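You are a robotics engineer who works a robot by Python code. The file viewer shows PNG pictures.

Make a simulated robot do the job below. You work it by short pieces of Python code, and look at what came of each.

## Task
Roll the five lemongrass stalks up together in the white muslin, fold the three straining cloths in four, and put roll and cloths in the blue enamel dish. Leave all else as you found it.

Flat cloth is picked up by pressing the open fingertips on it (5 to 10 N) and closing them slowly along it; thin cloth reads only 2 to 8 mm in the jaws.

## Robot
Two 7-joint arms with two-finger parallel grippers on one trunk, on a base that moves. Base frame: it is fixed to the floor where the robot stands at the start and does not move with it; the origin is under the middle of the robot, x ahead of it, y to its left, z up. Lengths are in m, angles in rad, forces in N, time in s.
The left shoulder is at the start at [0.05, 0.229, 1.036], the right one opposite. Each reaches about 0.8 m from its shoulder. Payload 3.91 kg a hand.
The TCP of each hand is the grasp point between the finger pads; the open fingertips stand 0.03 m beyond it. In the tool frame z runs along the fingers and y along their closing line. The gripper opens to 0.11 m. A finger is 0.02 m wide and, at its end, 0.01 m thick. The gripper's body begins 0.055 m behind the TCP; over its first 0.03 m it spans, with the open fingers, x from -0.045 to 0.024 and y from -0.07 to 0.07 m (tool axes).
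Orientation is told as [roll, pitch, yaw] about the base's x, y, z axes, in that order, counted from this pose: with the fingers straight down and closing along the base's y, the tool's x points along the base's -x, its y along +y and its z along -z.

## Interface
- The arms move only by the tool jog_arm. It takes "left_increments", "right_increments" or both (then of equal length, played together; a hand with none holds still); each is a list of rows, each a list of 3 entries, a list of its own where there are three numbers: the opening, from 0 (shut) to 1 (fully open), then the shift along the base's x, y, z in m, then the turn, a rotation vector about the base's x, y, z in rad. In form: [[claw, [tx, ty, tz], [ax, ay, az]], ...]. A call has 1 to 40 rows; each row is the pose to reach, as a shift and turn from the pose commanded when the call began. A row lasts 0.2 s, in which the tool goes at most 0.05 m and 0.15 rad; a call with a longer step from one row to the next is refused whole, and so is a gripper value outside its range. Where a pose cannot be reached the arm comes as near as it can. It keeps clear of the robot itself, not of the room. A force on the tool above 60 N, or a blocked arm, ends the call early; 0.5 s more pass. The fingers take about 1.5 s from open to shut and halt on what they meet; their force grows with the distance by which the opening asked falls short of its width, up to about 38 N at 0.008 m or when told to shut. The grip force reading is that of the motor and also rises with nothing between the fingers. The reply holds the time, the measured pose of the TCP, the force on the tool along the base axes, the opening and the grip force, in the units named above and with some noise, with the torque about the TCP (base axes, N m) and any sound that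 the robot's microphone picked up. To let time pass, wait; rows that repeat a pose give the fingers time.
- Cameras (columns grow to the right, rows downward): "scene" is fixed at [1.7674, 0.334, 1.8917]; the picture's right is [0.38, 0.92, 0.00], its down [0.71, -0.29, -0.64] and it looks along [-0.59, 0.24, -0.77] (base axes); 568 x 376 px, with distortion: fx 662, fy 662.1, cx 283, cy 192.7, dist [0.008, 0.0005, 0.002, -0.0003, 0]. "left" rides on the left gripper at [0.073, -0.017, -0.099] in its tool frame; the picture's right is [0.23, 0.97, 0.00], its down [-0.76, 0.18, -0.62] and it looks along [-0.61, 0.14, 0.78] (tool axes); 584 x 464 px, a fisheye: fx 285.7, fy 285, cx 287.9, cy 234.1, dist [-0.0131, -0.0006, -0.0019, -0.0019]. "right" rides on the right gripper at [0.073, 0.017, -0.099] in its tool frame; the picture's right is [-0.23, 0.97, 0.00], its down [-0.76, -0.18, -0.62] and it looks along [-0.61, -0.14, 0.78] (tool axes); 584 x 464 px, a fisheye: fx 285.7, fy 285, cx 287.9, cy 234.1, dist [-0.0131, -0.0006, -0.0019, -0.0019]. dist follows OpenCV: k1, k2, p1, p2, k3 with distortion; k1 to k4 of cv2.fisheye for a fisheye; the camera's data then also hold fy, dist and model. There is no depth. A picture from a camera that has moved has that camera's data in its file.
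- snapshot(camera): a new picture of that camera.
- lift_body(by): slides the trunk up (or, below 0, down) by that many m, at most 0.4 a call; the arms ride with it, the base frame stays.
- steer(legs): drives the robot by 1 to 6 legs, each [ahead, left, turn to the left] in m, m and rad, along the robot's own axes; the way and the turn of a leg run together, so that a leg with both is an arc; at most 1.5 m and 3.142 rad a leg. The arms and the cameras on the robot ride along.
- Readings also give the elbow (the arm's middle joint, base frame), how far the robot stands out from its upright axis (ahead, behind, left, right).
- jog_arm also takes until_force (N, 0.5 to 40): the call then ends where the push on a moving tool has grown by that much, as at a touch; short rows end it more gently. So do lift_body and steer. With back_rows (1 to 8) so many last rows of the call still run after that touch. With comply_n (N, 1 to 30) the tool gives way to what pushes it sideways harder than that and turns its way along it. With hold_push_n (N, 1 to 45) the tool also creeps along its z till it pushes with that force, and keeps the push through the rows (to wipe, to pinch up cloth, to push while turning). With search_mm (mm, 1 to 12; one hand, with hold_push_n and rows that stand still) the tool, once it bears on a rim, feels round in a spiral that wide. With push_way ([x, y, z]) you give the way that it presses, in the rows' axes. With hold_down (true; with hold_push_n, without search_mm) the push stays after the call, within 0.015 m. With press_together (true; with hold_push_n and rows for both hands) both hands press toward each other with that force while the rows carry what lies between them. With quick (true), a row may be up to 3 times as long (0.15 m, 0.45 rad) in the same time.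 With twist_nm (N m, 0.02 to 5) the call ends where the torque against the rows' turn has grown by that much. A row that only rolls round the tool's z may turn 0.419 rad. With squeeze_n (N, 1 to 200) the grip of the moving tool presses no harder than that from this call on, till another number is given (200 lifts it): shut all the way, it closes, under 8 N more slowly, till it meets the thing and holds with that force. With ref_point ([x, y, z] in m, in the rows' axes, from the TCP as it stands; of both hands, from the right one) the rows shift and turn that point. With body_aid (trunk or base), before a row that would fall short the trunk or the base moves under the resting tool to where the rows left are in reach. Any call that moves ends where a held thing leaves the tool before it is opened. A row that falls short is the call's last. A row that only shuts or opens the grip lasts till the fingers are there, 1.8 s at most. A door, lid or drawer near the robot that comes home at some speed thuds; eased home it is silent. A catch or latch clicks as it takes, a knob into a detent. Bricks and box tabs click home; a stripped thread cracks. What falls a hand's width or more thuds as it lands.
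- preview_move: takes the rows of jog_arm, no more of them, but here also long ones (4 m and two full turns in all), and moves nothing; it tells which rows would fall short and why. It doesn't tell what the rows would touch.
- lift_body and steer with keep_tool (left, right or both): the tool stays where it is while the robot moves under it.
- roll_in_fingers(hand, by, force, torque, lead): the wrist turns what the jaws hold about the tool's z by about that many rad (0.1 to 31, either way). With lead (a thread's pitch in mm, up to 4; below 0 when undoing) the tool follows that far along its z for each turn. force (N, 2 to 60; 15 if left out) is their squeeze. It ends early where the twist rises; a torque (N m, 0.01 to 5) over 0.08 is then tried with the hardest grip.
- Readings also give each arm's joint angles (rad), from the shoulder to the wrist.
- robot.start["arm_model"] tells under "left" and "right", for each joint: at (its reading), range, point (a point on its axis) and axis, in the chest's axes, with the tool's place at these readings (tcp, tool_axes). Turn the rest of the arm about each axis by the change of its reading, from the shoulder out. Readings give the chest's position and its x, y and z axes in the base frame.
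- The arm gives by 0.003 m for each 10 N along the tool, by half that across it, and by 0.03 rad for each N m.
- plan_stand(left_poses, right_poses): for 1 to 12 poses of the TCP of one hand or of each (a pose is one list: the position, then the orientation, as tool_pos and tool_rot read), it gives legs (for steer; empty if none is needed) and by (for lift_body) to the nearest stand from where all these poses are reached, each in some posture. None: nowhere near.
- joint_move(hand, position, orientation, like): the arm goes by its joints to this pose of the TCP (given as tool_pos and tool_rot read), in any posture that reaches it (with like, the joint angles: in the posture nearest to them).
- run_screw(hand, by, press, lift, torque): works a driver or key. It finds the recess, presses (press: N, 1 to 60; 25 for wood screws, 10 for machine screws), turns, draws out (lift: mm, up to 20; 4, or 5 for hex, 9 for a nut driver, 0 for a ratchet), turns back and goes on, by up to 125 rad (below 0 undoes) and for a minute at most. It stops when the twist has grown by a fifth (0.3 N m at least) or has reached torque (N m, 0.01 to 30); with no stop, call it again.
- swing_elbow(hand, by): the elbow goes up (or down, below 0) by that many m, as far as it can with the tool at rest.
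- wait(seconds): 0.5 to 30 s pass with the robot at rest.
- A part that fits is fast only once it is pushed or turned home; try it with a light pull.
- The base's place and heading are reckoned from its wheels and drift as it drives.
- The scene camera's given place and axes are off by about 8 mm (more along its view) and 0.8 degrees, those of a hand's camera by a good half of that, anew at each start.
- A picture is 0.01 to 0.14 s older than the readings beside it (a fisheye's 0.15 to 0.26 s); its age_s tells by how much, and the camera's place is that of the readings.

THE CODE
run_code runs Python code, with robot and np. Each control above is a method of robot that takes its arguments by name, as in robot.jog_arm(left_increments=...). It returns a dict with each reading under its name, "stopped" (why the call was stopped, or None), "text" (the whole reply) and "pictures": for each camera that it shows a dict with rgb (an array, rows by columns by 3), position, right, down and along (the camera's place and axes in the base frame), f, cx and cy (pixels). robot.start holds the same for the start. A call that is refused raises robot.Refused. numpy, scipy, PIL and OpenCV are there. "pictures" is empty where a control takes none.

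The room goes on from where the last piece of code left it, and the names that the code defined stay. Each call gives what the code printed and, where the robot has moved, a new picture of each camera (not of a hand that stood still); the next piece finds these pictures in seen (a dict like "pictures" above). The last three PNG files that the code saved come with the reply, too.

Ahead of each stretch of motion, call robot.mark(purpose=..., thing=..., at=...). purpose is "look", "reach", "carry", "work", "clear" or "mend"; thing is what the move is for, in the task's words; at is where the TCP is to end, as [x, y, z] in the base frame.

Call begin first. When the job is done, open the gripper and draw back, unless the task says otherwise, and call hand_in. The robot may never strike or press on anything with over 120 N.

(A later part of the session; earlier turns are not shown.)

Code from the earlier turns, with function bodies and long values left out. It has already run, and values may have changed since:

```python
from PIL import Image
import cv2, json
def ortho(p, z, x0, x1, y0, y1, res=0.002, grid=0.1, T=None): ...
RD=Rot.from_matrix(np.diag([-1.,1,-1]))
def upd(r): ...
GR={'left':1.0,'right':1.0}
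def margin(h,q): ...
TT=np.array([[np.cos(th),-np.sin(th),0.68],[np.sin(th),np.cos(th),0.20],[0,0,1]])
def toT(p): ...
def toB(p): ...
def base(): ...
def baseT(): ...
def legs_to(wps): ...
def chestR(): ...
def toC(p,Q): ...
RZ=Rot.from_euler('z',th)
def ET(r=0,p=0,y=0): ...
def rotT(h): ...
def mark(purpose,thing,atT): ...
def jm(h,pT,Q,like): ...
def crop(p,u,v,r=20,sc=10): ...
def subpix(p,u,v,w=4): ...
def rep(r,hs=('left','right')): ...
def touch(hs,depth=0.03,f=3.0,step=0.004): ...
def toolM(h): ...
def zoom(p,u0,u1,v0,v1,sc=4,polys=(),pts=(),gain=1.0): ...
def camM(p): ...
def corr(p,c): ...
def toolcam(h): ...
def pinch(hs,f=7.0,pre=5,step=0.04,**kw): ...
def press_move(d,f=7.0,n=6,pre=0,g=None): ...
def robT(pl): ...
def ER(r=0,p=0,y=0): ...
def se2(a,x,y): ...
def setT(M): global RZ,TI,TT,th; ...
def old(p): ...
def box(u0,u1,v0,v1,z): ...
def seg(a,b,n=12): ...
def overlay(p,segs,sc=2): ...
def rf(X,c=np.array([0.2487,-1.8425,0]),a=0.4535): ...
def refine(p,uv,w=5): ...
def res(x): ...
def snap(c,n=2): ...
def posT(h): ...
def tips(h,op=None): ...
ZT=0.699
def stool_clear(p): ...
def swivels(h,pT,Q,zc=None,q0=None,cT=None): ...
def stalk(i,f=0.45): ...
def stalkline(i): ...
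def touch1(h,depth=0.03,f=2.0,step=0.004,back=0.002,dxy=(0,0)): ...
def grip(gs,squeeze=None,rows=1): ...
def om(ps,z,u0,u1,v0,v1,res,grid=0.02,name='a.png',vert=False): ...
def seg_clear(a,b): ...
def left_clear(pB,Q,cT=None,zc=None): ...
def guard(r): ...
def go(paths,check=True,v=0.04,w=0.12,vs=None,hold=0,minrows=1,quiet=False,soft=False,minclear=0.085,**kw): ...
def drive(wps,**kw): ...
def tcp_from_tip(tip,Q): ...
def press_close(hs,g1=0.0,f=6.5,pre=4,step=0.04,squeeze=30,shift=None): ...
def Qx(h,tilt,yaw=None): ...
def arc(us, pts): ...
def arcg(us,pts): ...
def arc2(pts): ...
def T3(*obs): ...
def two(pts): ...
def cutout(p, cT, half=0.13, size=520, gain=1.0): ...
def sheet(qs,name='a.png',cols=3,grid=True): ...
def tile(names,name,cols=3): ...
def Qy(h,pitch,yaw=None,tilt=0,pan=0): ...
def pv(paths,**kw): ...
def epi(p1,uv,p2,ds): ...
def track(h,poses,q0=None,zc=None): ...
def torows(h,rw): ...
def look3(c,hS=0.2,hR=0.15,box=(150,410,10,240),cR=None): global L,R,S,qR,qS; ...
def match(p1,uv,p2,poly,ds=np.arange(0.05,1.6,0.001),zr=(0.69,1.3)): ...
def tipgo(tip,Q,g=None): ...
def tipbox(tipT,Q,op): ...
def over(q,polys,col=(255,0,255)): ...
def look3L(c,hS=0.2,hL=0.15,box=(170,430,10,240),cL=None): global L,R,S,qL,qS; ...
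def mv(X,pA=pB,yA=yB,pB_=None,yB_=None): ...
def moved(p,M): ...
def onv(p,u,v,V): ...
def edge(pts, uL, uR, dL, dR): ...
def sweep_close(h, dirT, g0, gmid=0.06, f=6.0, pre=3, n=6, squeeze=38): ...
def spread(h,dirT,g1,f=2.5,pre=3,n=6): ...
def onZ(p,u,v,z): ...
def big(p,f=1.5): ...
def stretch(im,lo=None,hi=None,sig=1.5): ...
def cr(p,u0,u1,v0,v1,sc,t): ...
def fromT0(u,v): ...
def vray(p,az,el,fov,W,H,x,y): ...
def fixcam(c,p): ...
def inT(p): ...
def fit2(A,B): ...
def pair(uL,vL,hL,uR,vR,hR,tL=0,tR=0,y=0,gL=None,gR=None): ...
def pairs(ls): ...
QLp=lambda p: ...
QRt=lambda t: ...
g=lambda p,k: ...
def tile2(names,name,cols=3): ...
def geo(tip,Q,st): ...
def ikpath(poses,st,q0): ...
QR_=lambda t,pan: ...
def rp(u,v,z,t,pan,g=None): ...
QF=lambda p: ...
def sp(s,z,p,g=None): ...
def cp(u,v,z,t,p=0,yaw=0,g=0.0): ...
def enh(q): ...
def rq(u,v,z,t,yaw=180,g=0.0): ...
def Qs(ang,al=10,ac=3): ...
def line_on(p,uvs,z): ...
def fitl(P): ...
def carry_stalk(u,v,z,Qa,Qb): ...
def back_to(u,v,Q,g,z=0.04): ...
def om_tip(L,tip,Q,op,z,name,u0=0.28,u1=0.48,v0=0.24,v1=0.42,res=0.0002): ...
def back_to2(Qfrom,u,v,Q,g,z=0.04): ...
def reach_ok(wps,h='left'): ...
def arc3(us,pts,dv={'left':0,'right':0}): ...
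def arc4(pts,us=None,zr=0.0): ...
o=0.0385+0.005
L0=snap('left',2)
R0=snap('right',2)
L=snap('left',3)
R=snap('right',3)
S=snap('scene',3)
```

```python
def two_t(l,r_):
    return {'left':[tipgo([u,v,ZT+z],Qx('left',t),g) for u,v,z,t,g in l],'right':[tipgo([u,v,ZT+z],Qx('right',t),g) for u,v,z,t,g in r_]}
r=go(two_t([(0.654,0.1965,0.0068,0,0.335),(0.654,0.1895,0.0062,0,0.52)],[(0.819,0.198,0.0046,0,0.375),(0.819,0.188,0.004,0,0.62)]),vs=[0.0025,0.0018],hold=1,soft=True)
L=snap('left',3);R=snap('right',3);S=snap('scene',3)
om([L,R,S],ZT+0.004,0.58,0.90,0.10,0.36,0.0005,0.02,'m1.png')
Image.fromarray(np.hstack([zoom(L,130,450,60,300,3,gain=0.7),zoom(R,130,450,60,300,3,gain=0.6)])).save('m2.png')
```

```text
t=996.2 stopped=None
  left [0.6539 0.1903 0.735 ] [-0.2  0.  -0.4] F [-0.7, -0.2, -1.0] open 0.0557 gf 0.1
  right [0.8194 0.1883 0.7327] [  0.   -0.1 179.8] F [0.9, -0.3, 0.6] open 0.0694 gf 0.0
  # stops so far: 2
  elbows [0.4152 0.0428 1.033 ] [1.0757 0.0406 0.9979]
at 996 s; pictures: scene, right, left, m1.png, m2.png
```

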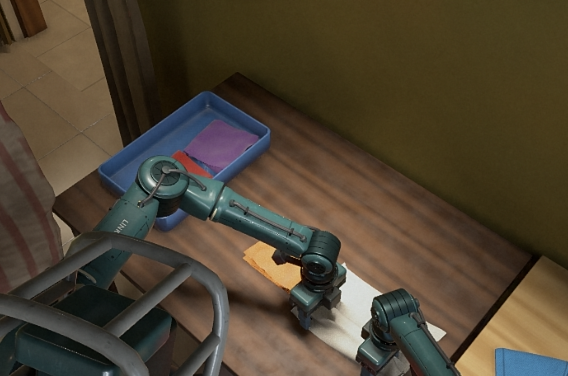

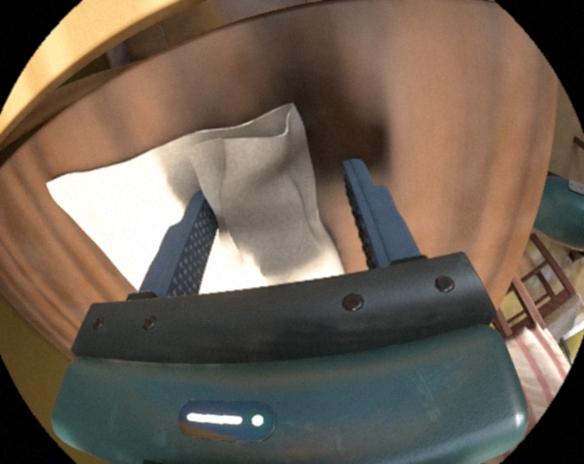

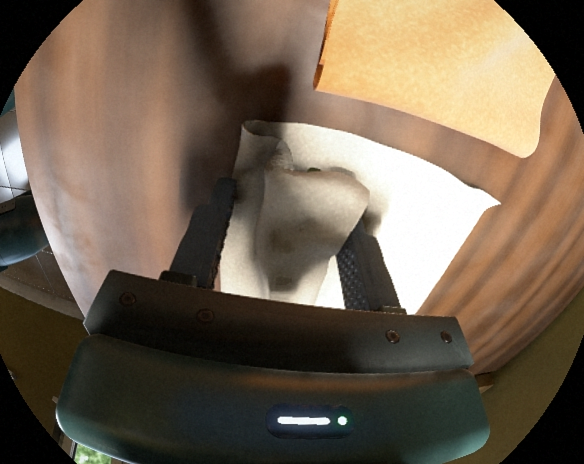

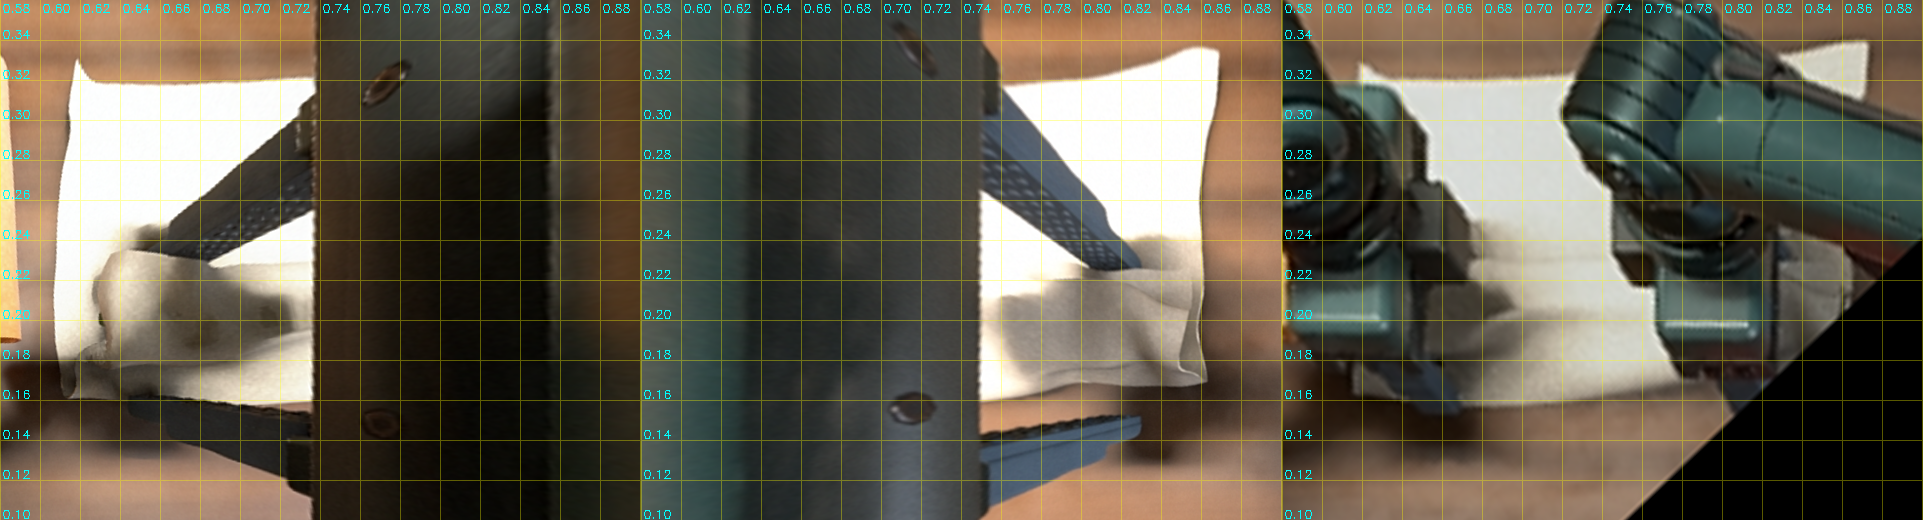

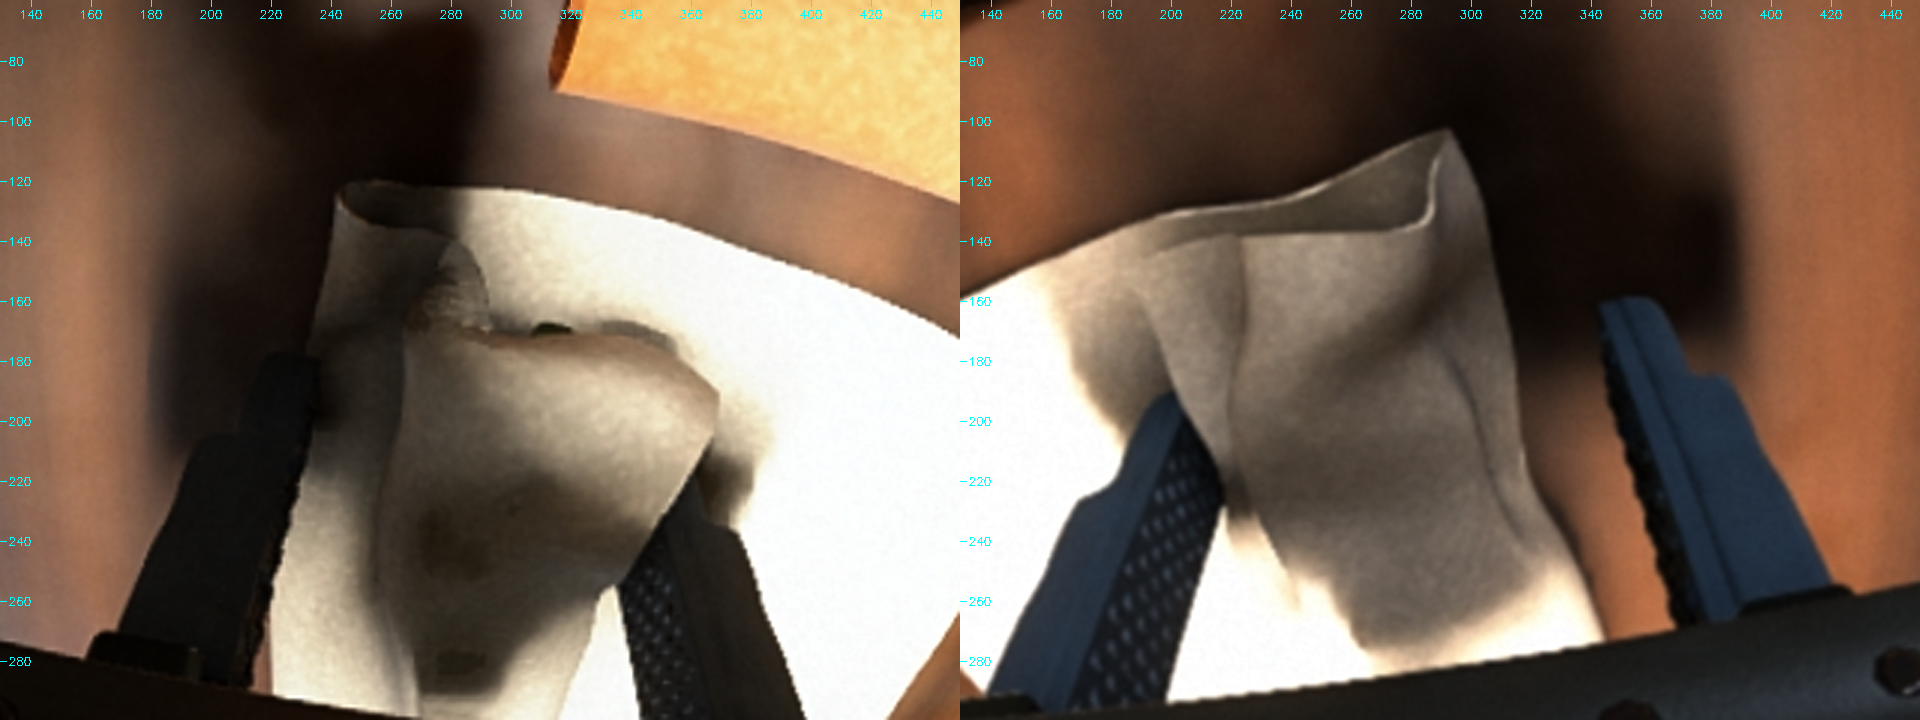

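```python
mark('work','the white muslin: widen the empty fold',[0.725,0.20,0.736])
P=two_t([(0.654,0.1925,0.008,0,0.58),(0.654,0.194,0.046,0,0.58),(0.715,0.204,0.046,3,0.56),(0.725,0.206,0.024,4,0.56)],
        [(0.819,0.191,0.006,0,0.68),(0.821,0.193,0.043,0,0.68),(0.845,0.24,0.06,0,0.45),(0.86,0.275,0.07,0,0.3)])
r=go(P,vs=[0.002,0.014,0.025,0.015],hold=1)
L=snap('left',3);R=snap('right',3);S=snap('scene',3)
om([L,R,S],ZT+0.004,0.58,0.90,0.10,0.36,0.0005,0.02,'m1.png')
Image.fromarray(np.hstack([zoom(L,130,450,20,300,3,gain=0.7),zoom(R,190,510,60,340,3,gain=0.6)])).save('m2.png')
```

```text
t=999.1 stopped=None
  left [0.7254 0.203  0.7523] [4.2 0.2 0.1] F [-0.4, -0.5, -0.8] open 0.0627 gf 0.0
  right [0.8593 0.2748 0.799 ] [   0.2    0.1 -179.8] F [0.7, -0.2, 0.4] open 0.0479 gf 0.1
  # stops so far: 2
  elbows [0.4736 0.0588 1.039 ] [1.06   0.0496 1.029 ]
at 1000 s; pictures: scene, right, left, m1.png, m2.png
```

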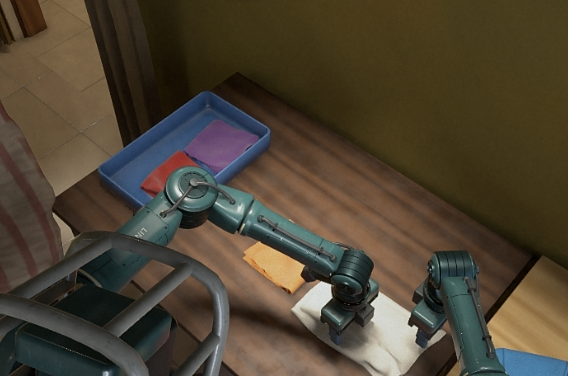

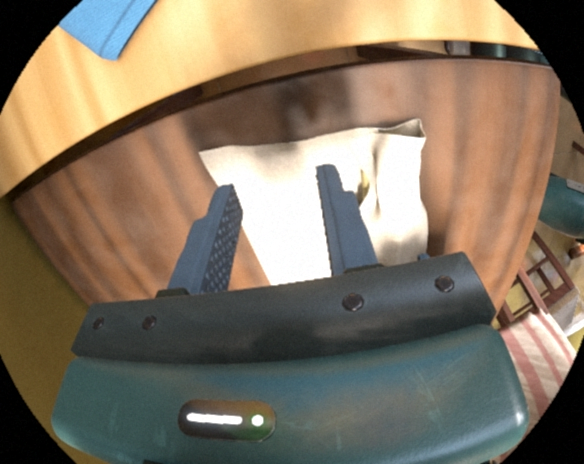

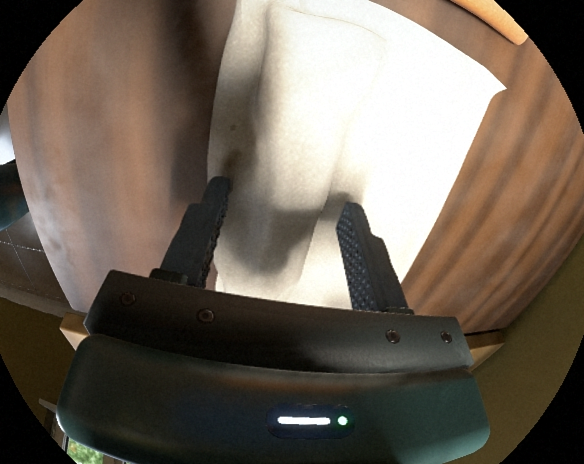

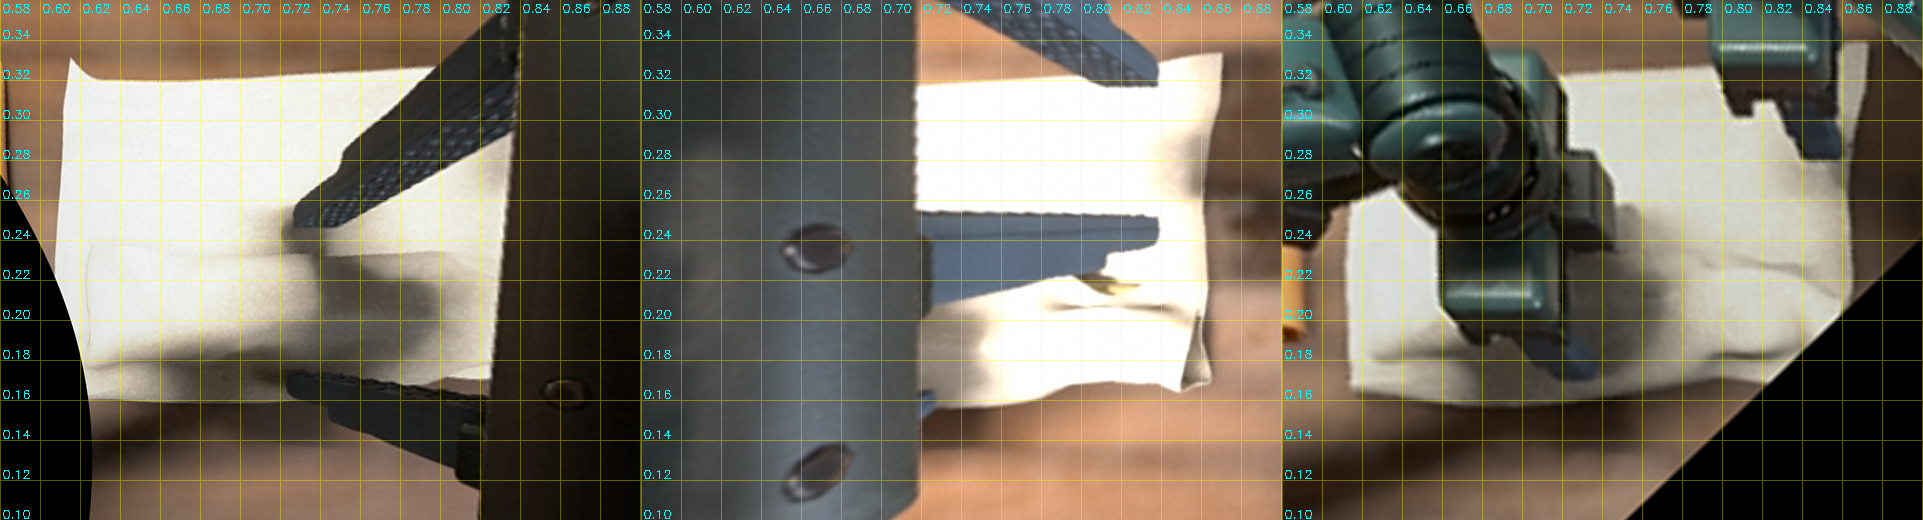

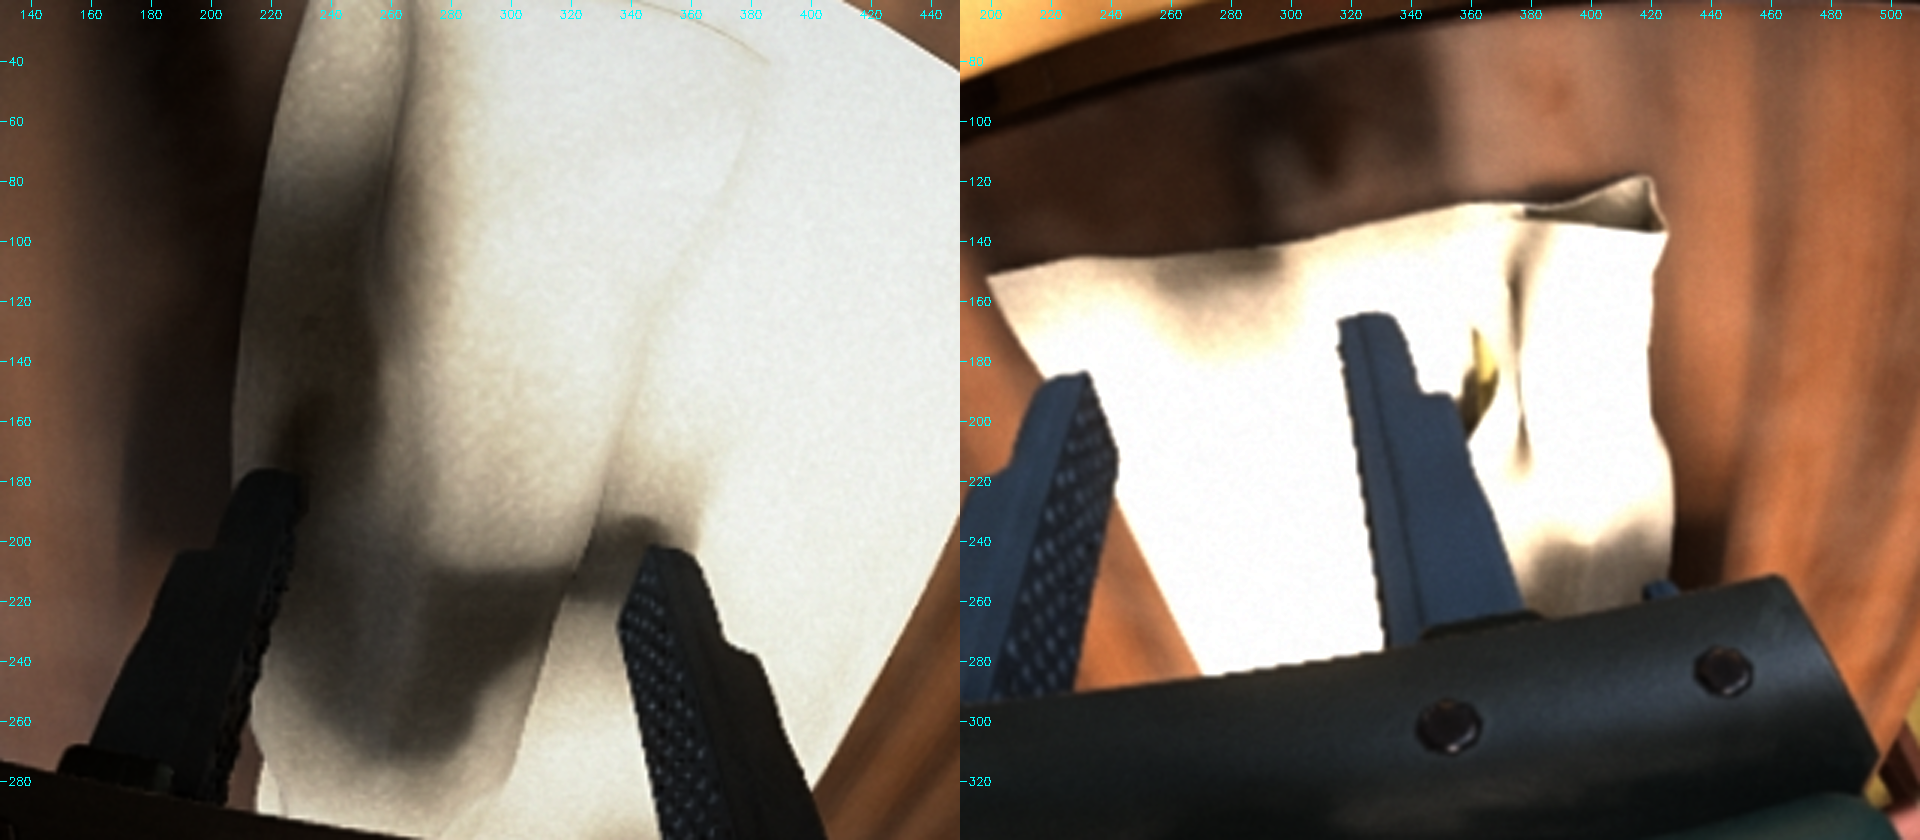

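```python
r=go({'left':[tipgo([0.727,0.208,ZT+0.0105],Qx('left',4),0.56)]},v=0.007,soft=True)
r=spread('left',(0,-1),0.74,f=2.5,pre=3,n=6)
print(posT('left')+RZ.inv().apply((Qx('left',4)*RD).as_matrix()[:,2])*0.03-[0,0,ZT])
L=snap('left',3);R=snap('right',3);S=snap('scene',3)
om([L,R,S],ZT+0.004,0.58,0.90,0.10,0.36,0.0005,0.02,'m1.png')
Image.fromarray(np.hstack([zoom(L,130,450,20,300,3,gain=0.7),zoom(R,190,510,60,340,3,gain=0.6)])).save('m2.png')
```

```text
t=1000.5 stopped=None
  left [0.7263 0.2063 0.7397] [ 3.8 -0.1  0.1] F [-0.7, -0.4, -0.8] open 0.0627 gf 0.0
  # stops so far: 2
  elbows [0.477  0.0587 1.0301] [1.0609 0.0492 1.0301]
t=1002.7 stopped=None
  left [0.7274 0.1973 0.737 ] [3.7 0.  0. ] F [-0.6, 1.2, 3.4] open 0.0809 gf 0.1
  # stops so far: 2
[0.7274 0.1994 0.0081]
at 1003 s; pictures: scene, right, left, m1.png, m2.png
```

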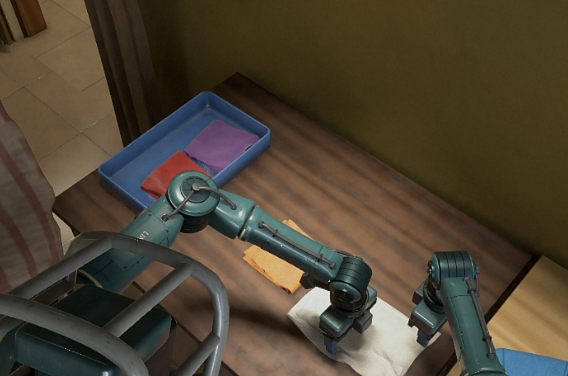

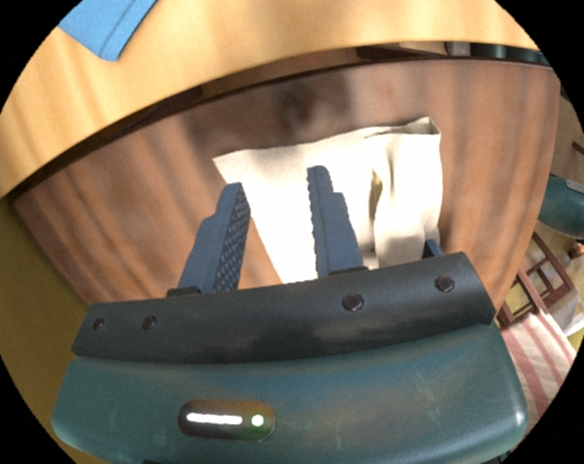

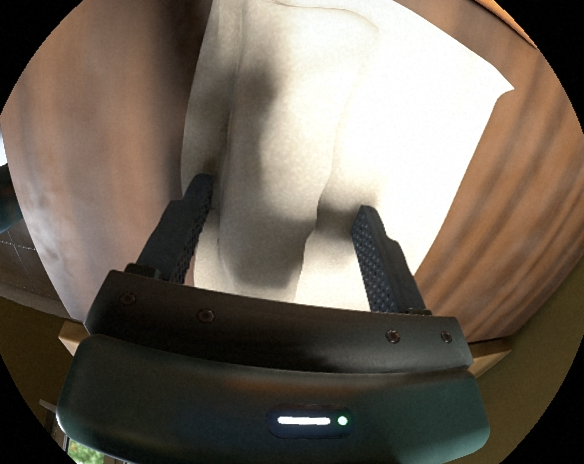

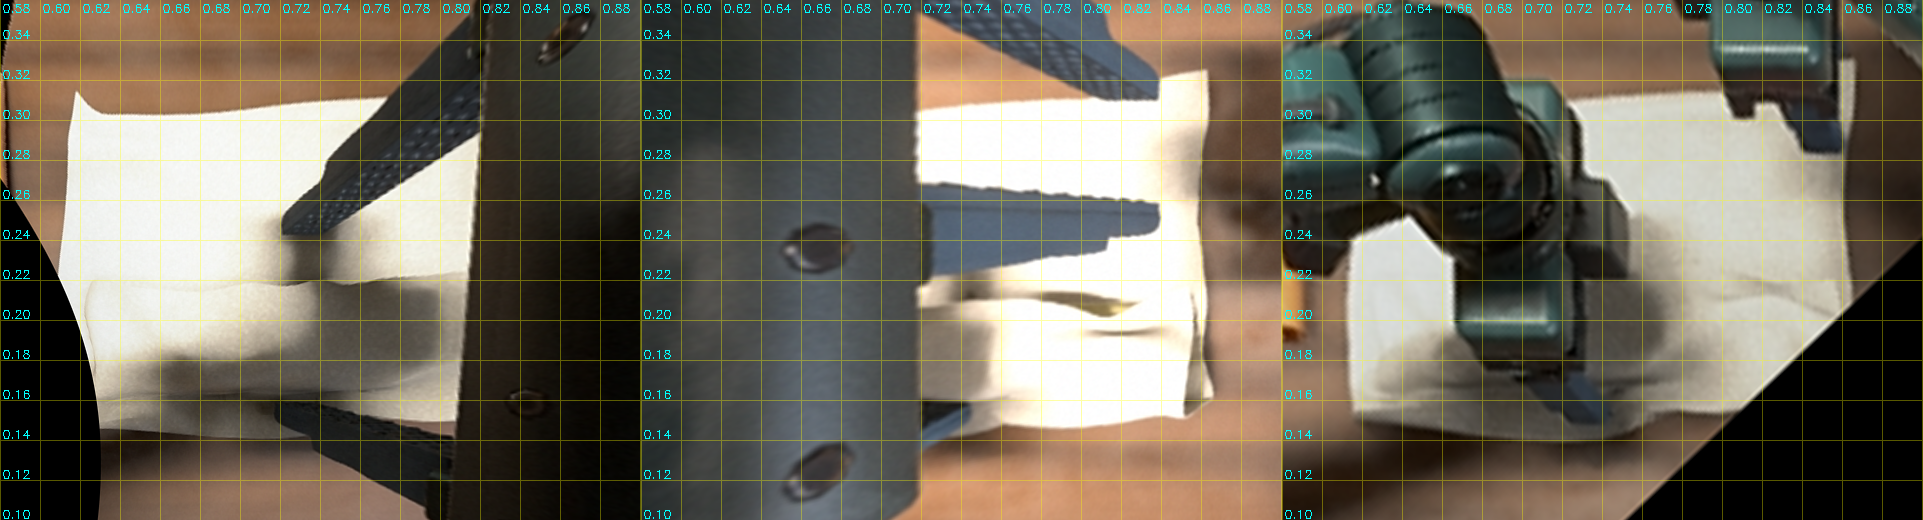

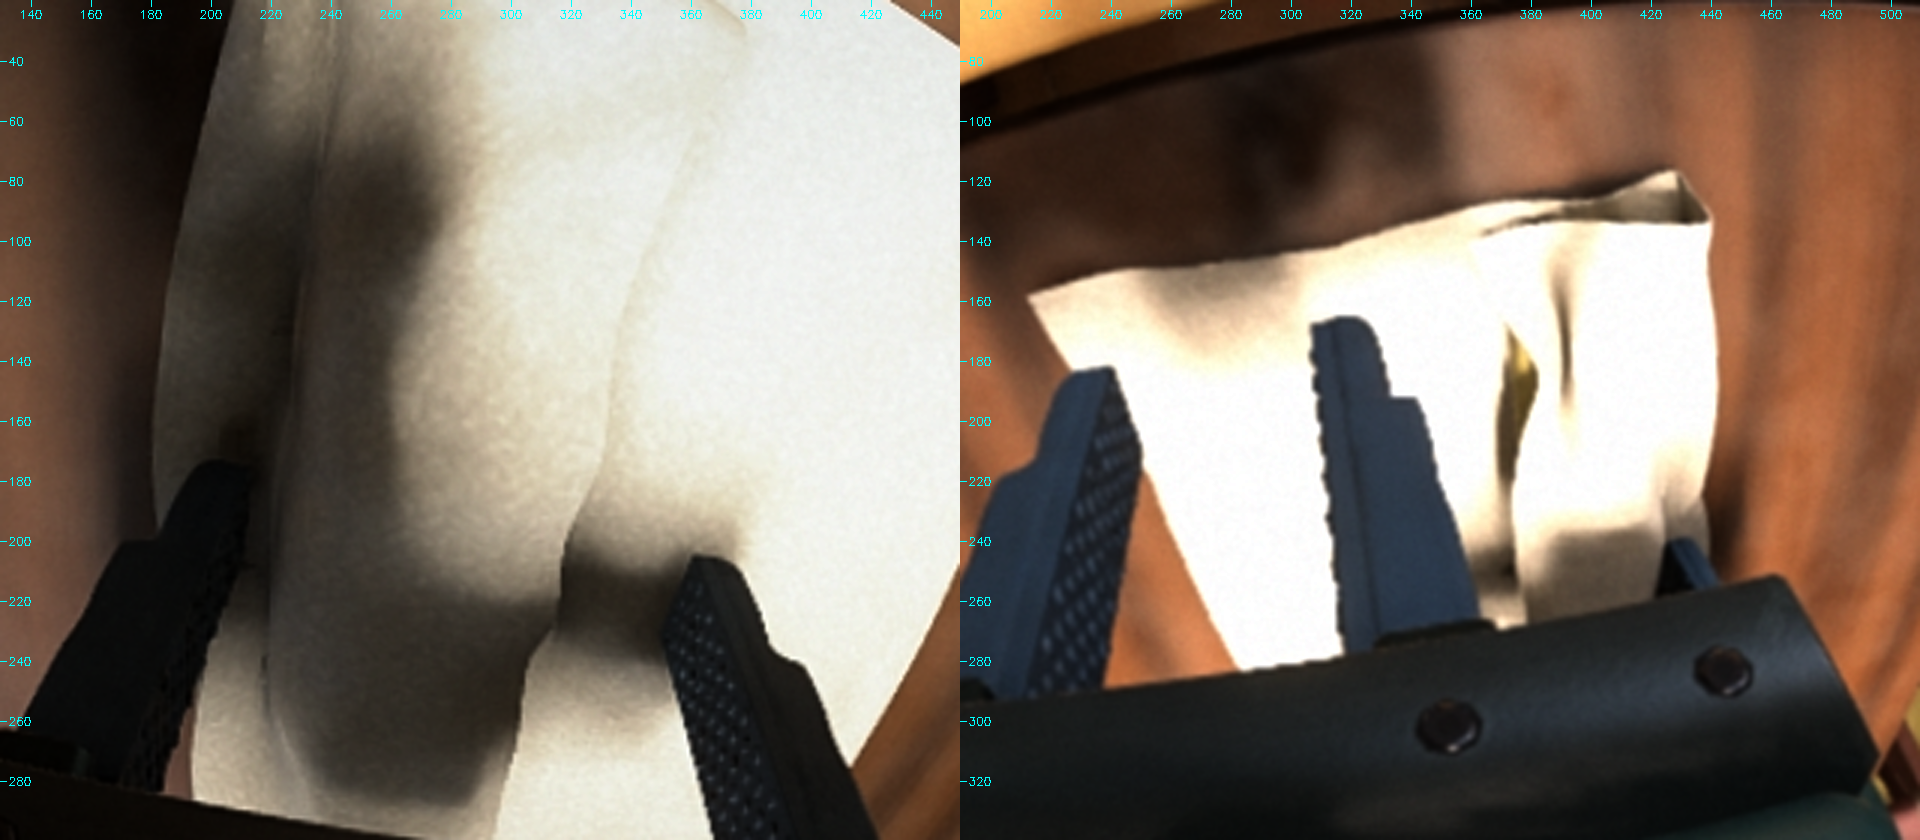

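```python
mark('work','the white muslin',[0.826,0.299,0.731])
r=go({'right':[tipgo([0.829,0.298,ZT+0.03],Qx('right',-1),0.23),tipgo([0.826,0.299,ZT+0.006],Qx('right',-1),0.23)]},vs=[0.022,0.012])
r=touch1('right',depth=0.008,f=5,step=0.002,back=0)
d=RZ.apply([0,-1,0])
g0=GR['left']; g1=g0+0.17
rows=[[g0+(g1-g0)*(i+1)/6,[float(z) for z in d*(g1-g0)*0.055*(i+1)/6+np.array([0,0,0.0009*(i+1)/6])],[0,0,0]] for i in range(6)]
r=upd(robot.jog_arm(left_increments=rows)); GR['left']=g1; rep(r,['left','right'])
L=snap('left',3);R=snap('right',3);S=snap('scene',3)
om([L,R,S],ZT+0.004,0.58,0.90,0.10,0.36,0.0005,0.02,'m1.png')
Image.fromarray(np.hstack([zoom(L,130,450,20,300,3,gain=0.7),zoom(R,190,510,60,340,3,gain=0.6)])).save('m2.png')
```

```text
t=1004.1 stopped=None
  right [0.8256 0.2998 0.7351] [  1.3   0.  179.8] F [1.1, -0.5, 0.5] open 0.0255 gf 0.0
  # stops so far: 2
  elbows [0.4743 0.0582 1.0289] [0.9876 0.055  0.99  ]
t=1005.5 stopped=stopped in row 4 (right hand): the force on the tool changed by as much as was asked; the commanded pose now lies on the row's line, as far along as the tool got
  right [0.8255 0.2999 0.7321] [  1.3   0.  179.8] F [0.7, 0.0, 1.2] open 0.0255 gf 0.2
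  # stops so far: 2
  # stopped in row 4 (right hand): the force on the tool changed by as much as was asked; the commanded pose now lies on the row's line, as far along as the tool got
t=1006.9 stopped=None
  left [0.727  0.1885 0.7376] [3.7 0.  0.1] F [-0.1, -0.3, -0.9] open 0.1 gf 0.1
  right [0.8255 0.2999 0.7321] [  1.3   0.  179.8] F [1.0, 0.0, 1.2] open 0.0255 gf 0.1
  # stops so far: 2
at 1007 s; pictures: scene, right, left, m1.png, m2.png
```

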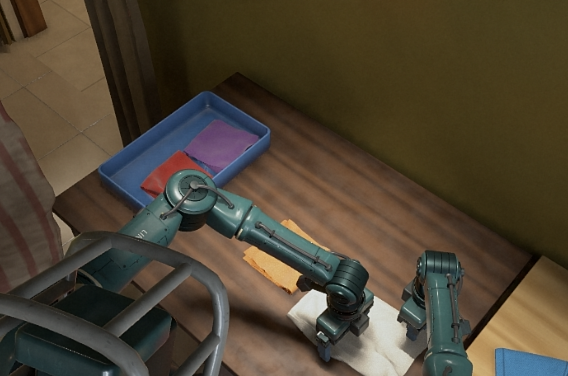

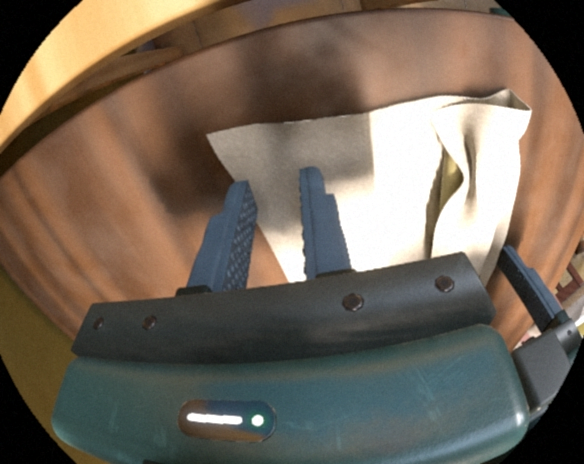

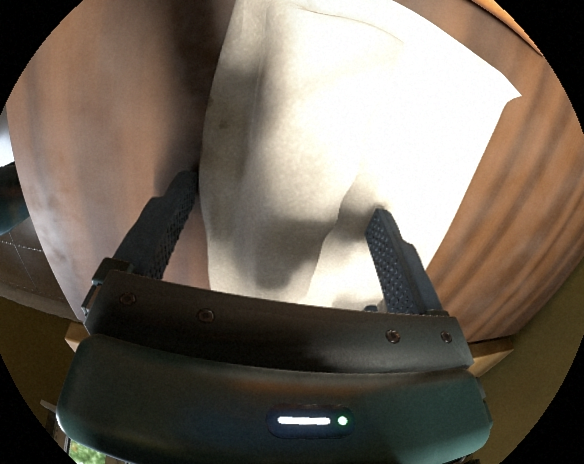

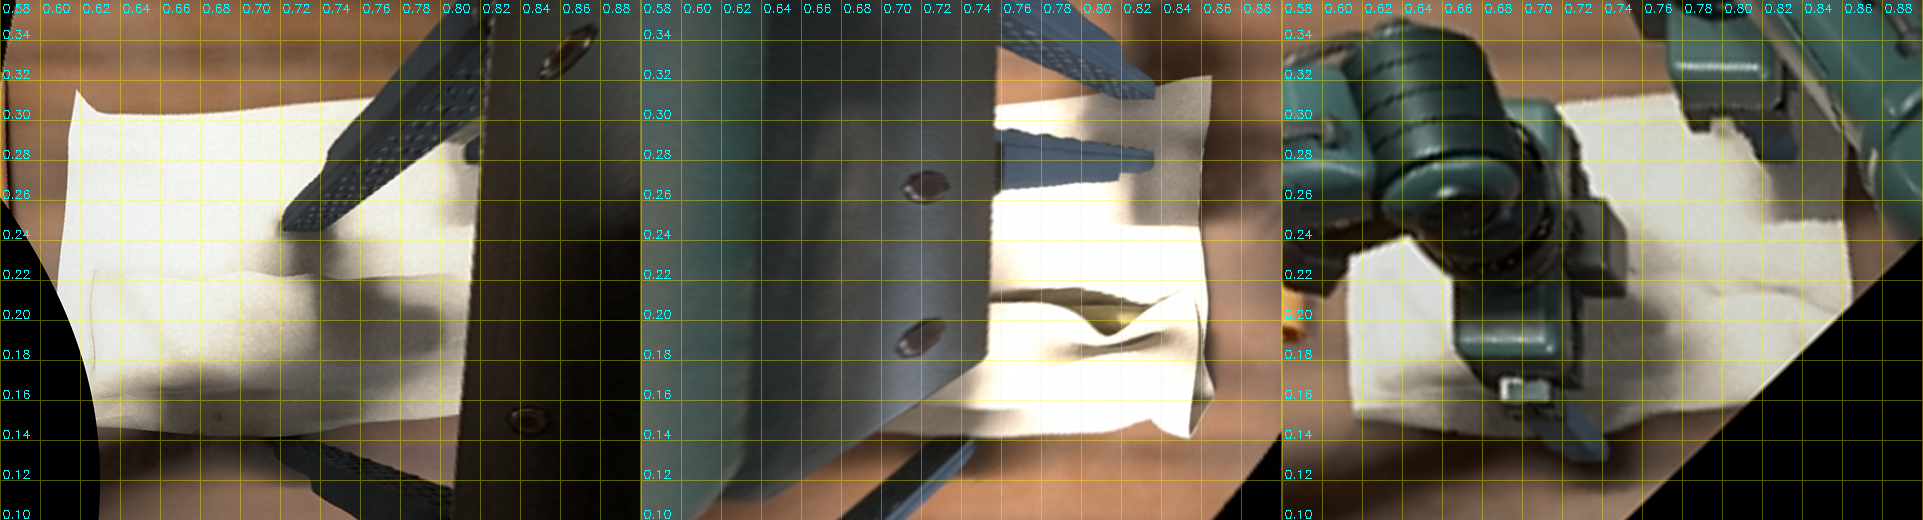

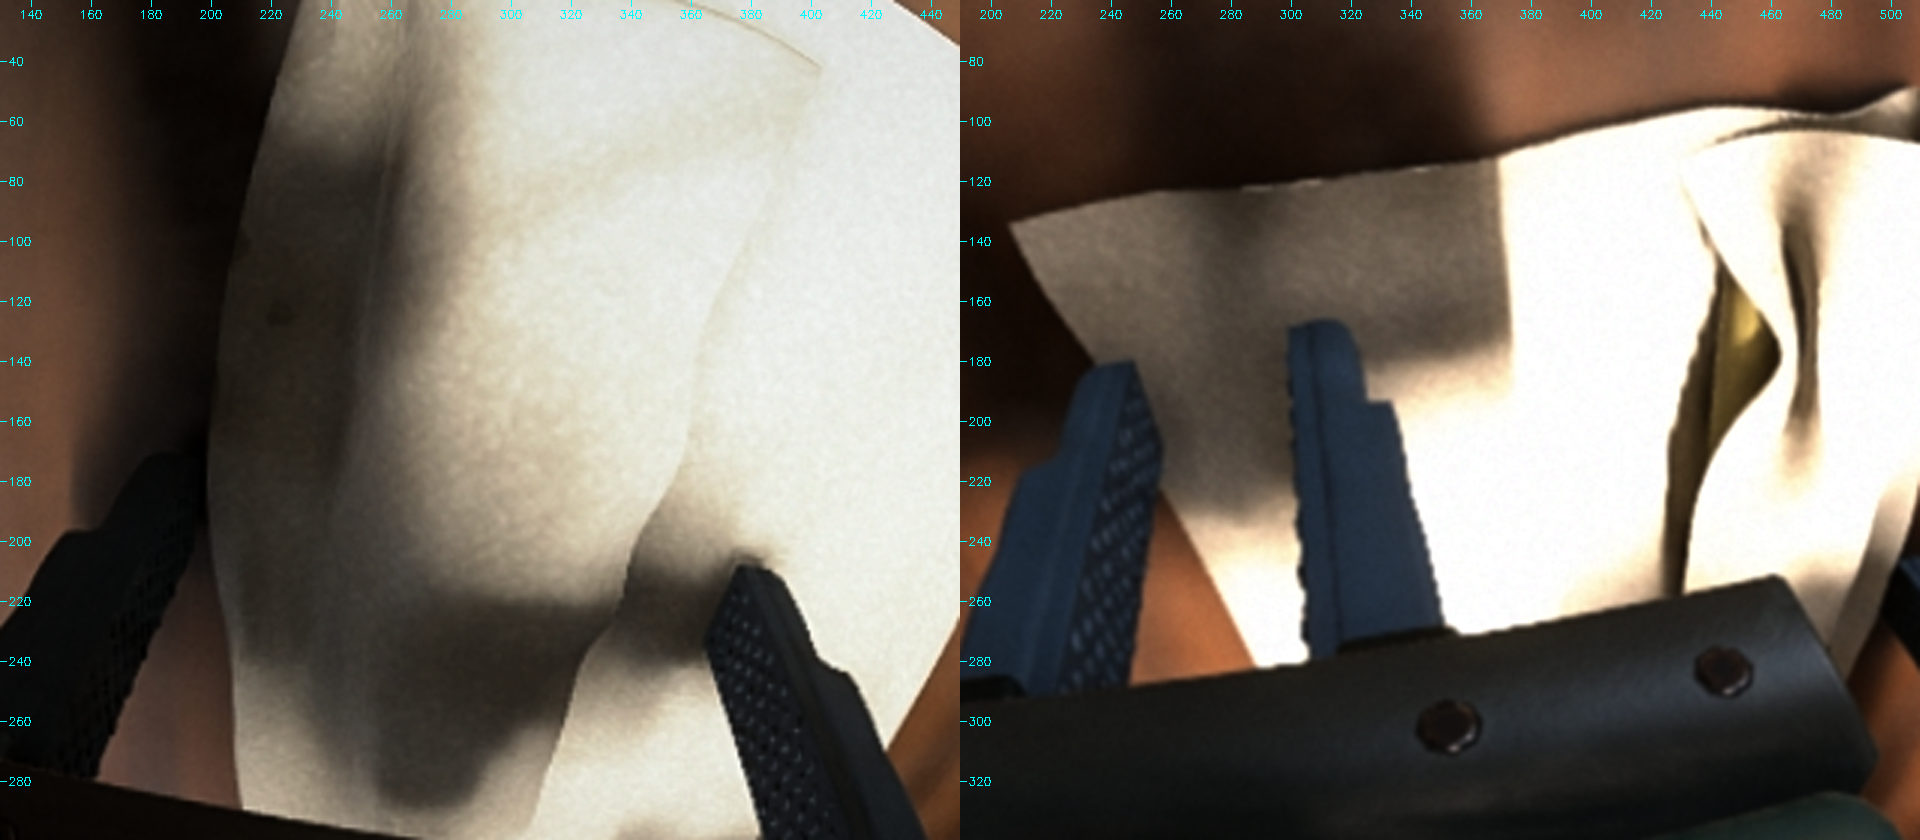

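```python
mark('work','the white muslin',[0.657,0.289,0.733])
r=go({'left':[tipgo([0.726,0.191,ZT+0.048],Qx('left',2),0.85),tipgo([0.675,0.262,ZT+0.05],Qx('left',0),0.4),tipgo([0.657,0.289,ZT+0.03],Qx('left',-1),0.23),tipgo([0.657,0.289,ZT+0.009],Qx('left',-1),0.23)]},vs=[0.016,0.022,0.015,0.011],hold=1)
Lf=snap('left');Rf=snap('right')
r=press_close(['left','right'],pre=4,step=0.04,squeeze=30)
L=snap('left',3);R=snap('right',3);S=snap('scene',3)
om([L,R,S],ZT+0.004,0.58,0.90,0.10,0.36,0.0005,0.02,'m1.png')
Image.fromarray(np.hstack([zoom(L,90,410,60,300,3,gain=0.6),zoom(R,190,510,60,300,3,gain=0.6)])).save('m2.png')
```

```text
t=1009.9 stopped=None
  left [0.6569 0.2892 0.7377] [-0.9 -0.   0.1] F [-0.3, -0.3, -0.5] open 0.058 gf 0.0
  # stops so far: 2
  elbows [0.4873 0.0574 1.0089] [0.9872 0.0543 0.988 ]
t=1015.5 stopped=None
  left [0.6574 0.2892 0.735 ] [-0.4  0.   0.3] F [-0.1, 0.3, 6.9] open 0.0011 gf 38.1
  right [0.8258 0.3002 0.7315] [  0.8  -0.1 179.7] F [0.9, -0.6, 4.9] open 0.0 gf 27.8
  # stops so far: 2
at 1016 s; pictures: scene, right, left, m1.png, m2.png
```

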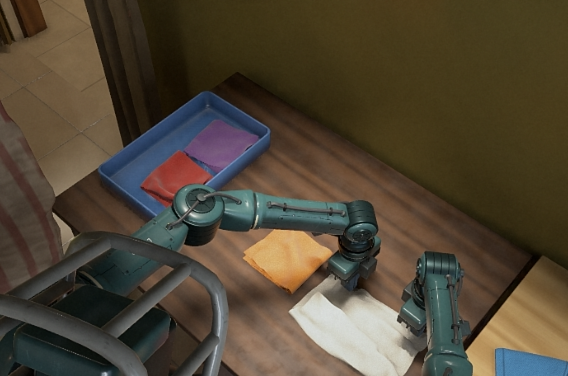

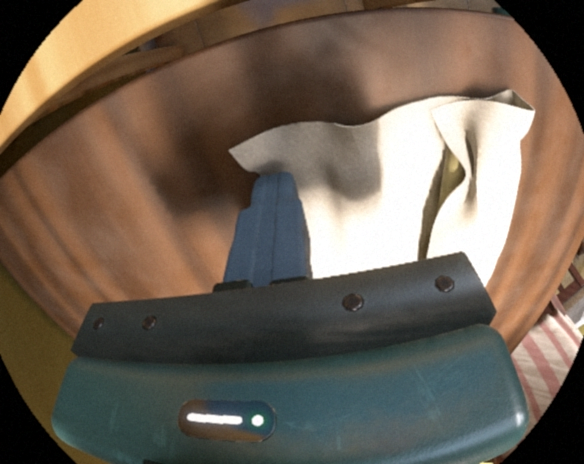

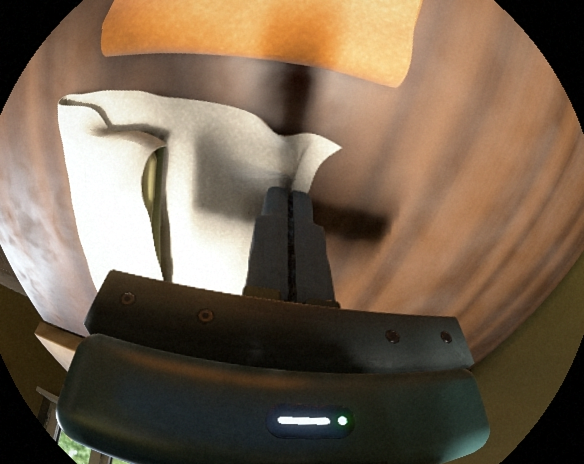

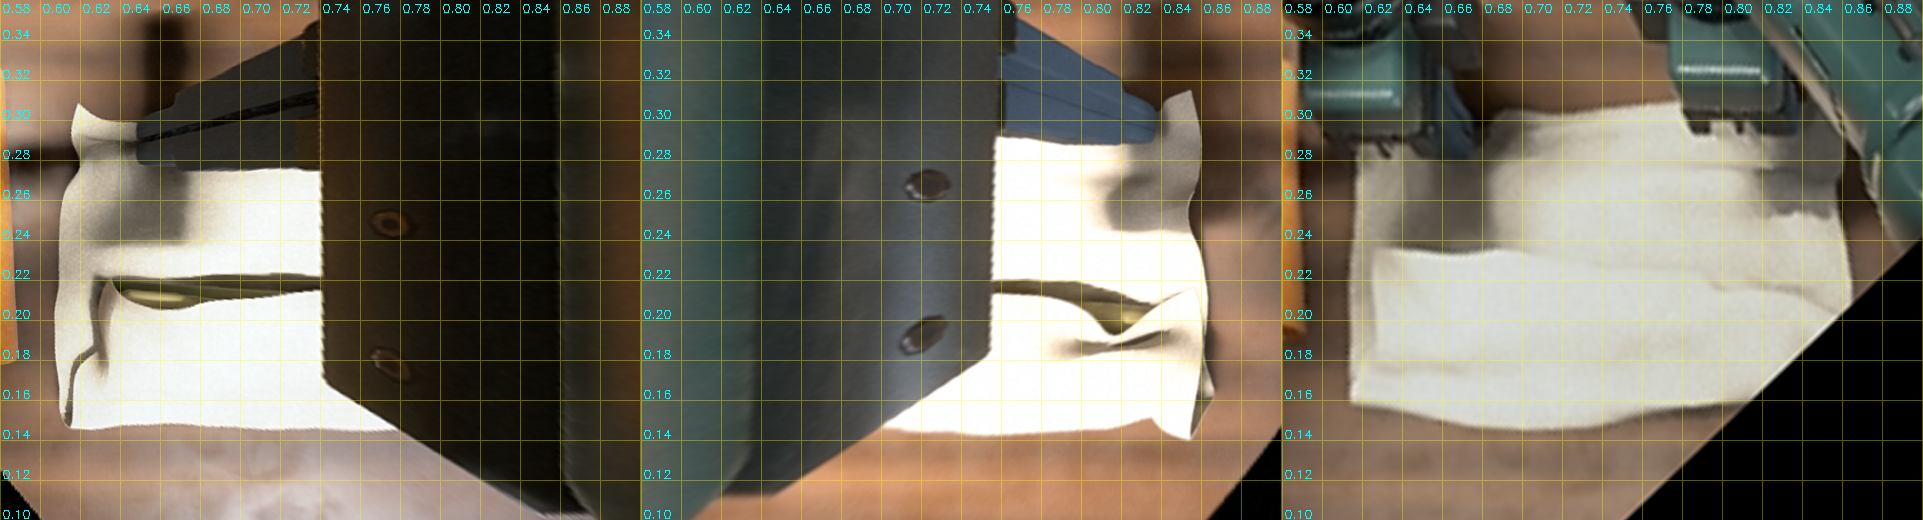

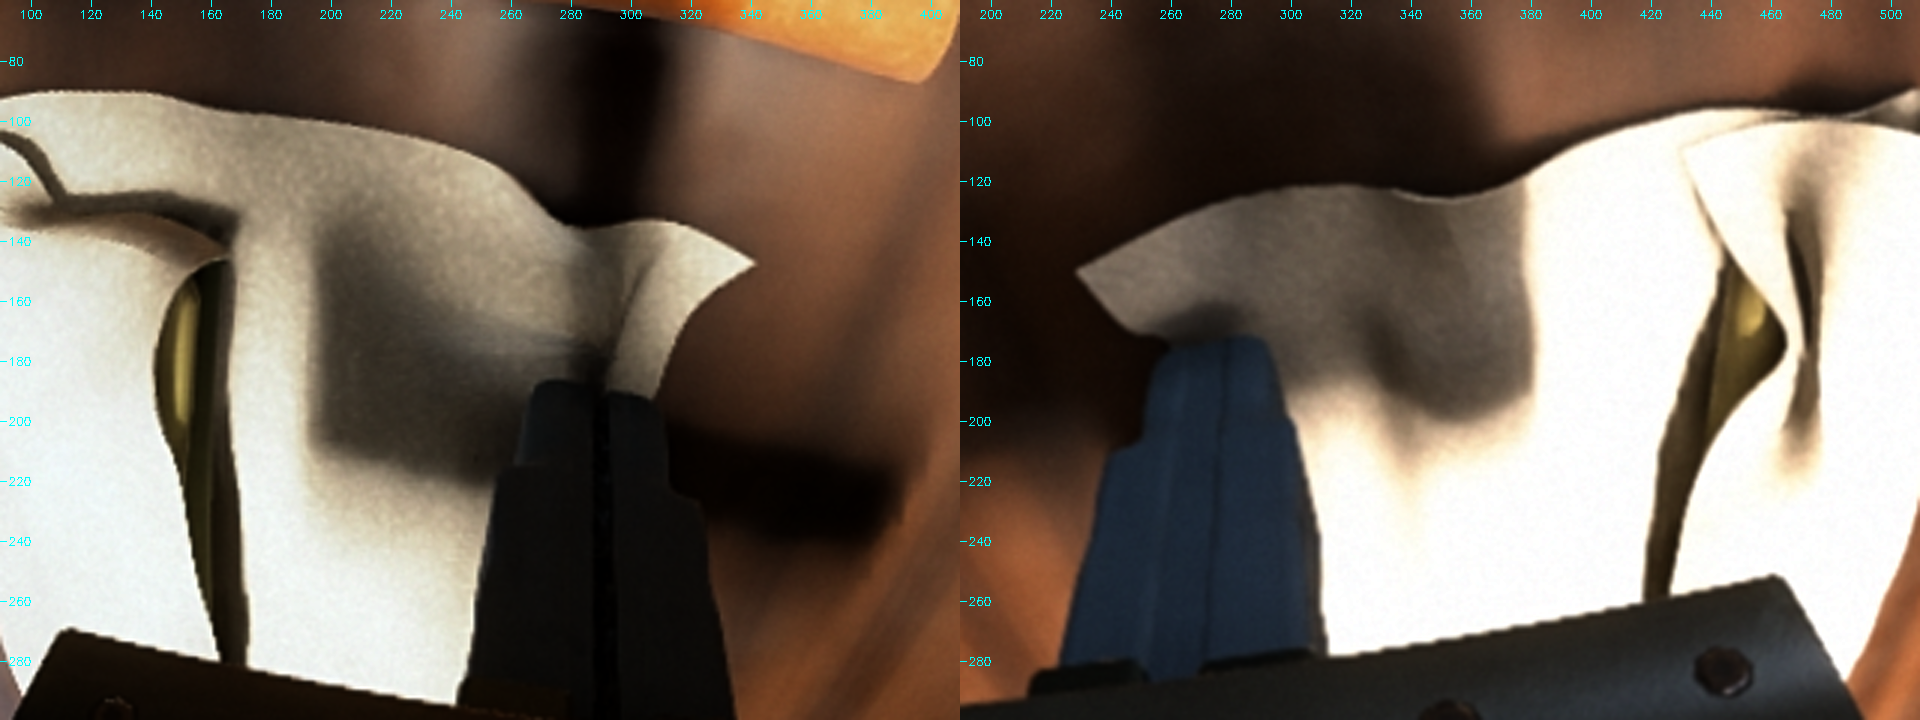

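```python
mark('mend','the white muslin',[0.826,0.279,0.731])
r=go({'right':[tipgo([0.826,0.300,ZT+0.016],Qx('right',0),0.1),tipgo([0.826,0.281,ZT+0.02],Qx('right',0),0.28),tipgo([0.826,0.281,ZT+0.013],Qx('right',0),0.28)]},v=0.008,hold=1,squeeze_n=38)
R=snap('right',3)
im=np.ascontiguousarray(ortho(R,ZT+0.001,0.76,0.90,0.18,0.34,0.0002,0.01,TT))
for B in tipbox([0.826,0.281,ZT],Qx('right',0),0.031):
    P=np.array([toT(b)[:2] for b in B]); cv2.polylines(im,[np.c_[(P[:,0]-0.76)/0.0002,(0.34-P[:,1])/0.0002].round().astype(np.int32)],True,(255,0,0),1)
Image.fromarray(im).save('m1.png')
```

```text
t=1017.0 stopped=None
  right [0.8257 0.2804 0.7394] [   0.3    0.2 -179.8] F [0.7, -0.1, 0.3] open 0.0302 gf 0.1
  # stops so far: 2
  elbows [0.4873 0.0575 1.0068] [1.0159 0.0532 0.9917]
at 1017 s; pictures: scene, right, m1.png
```

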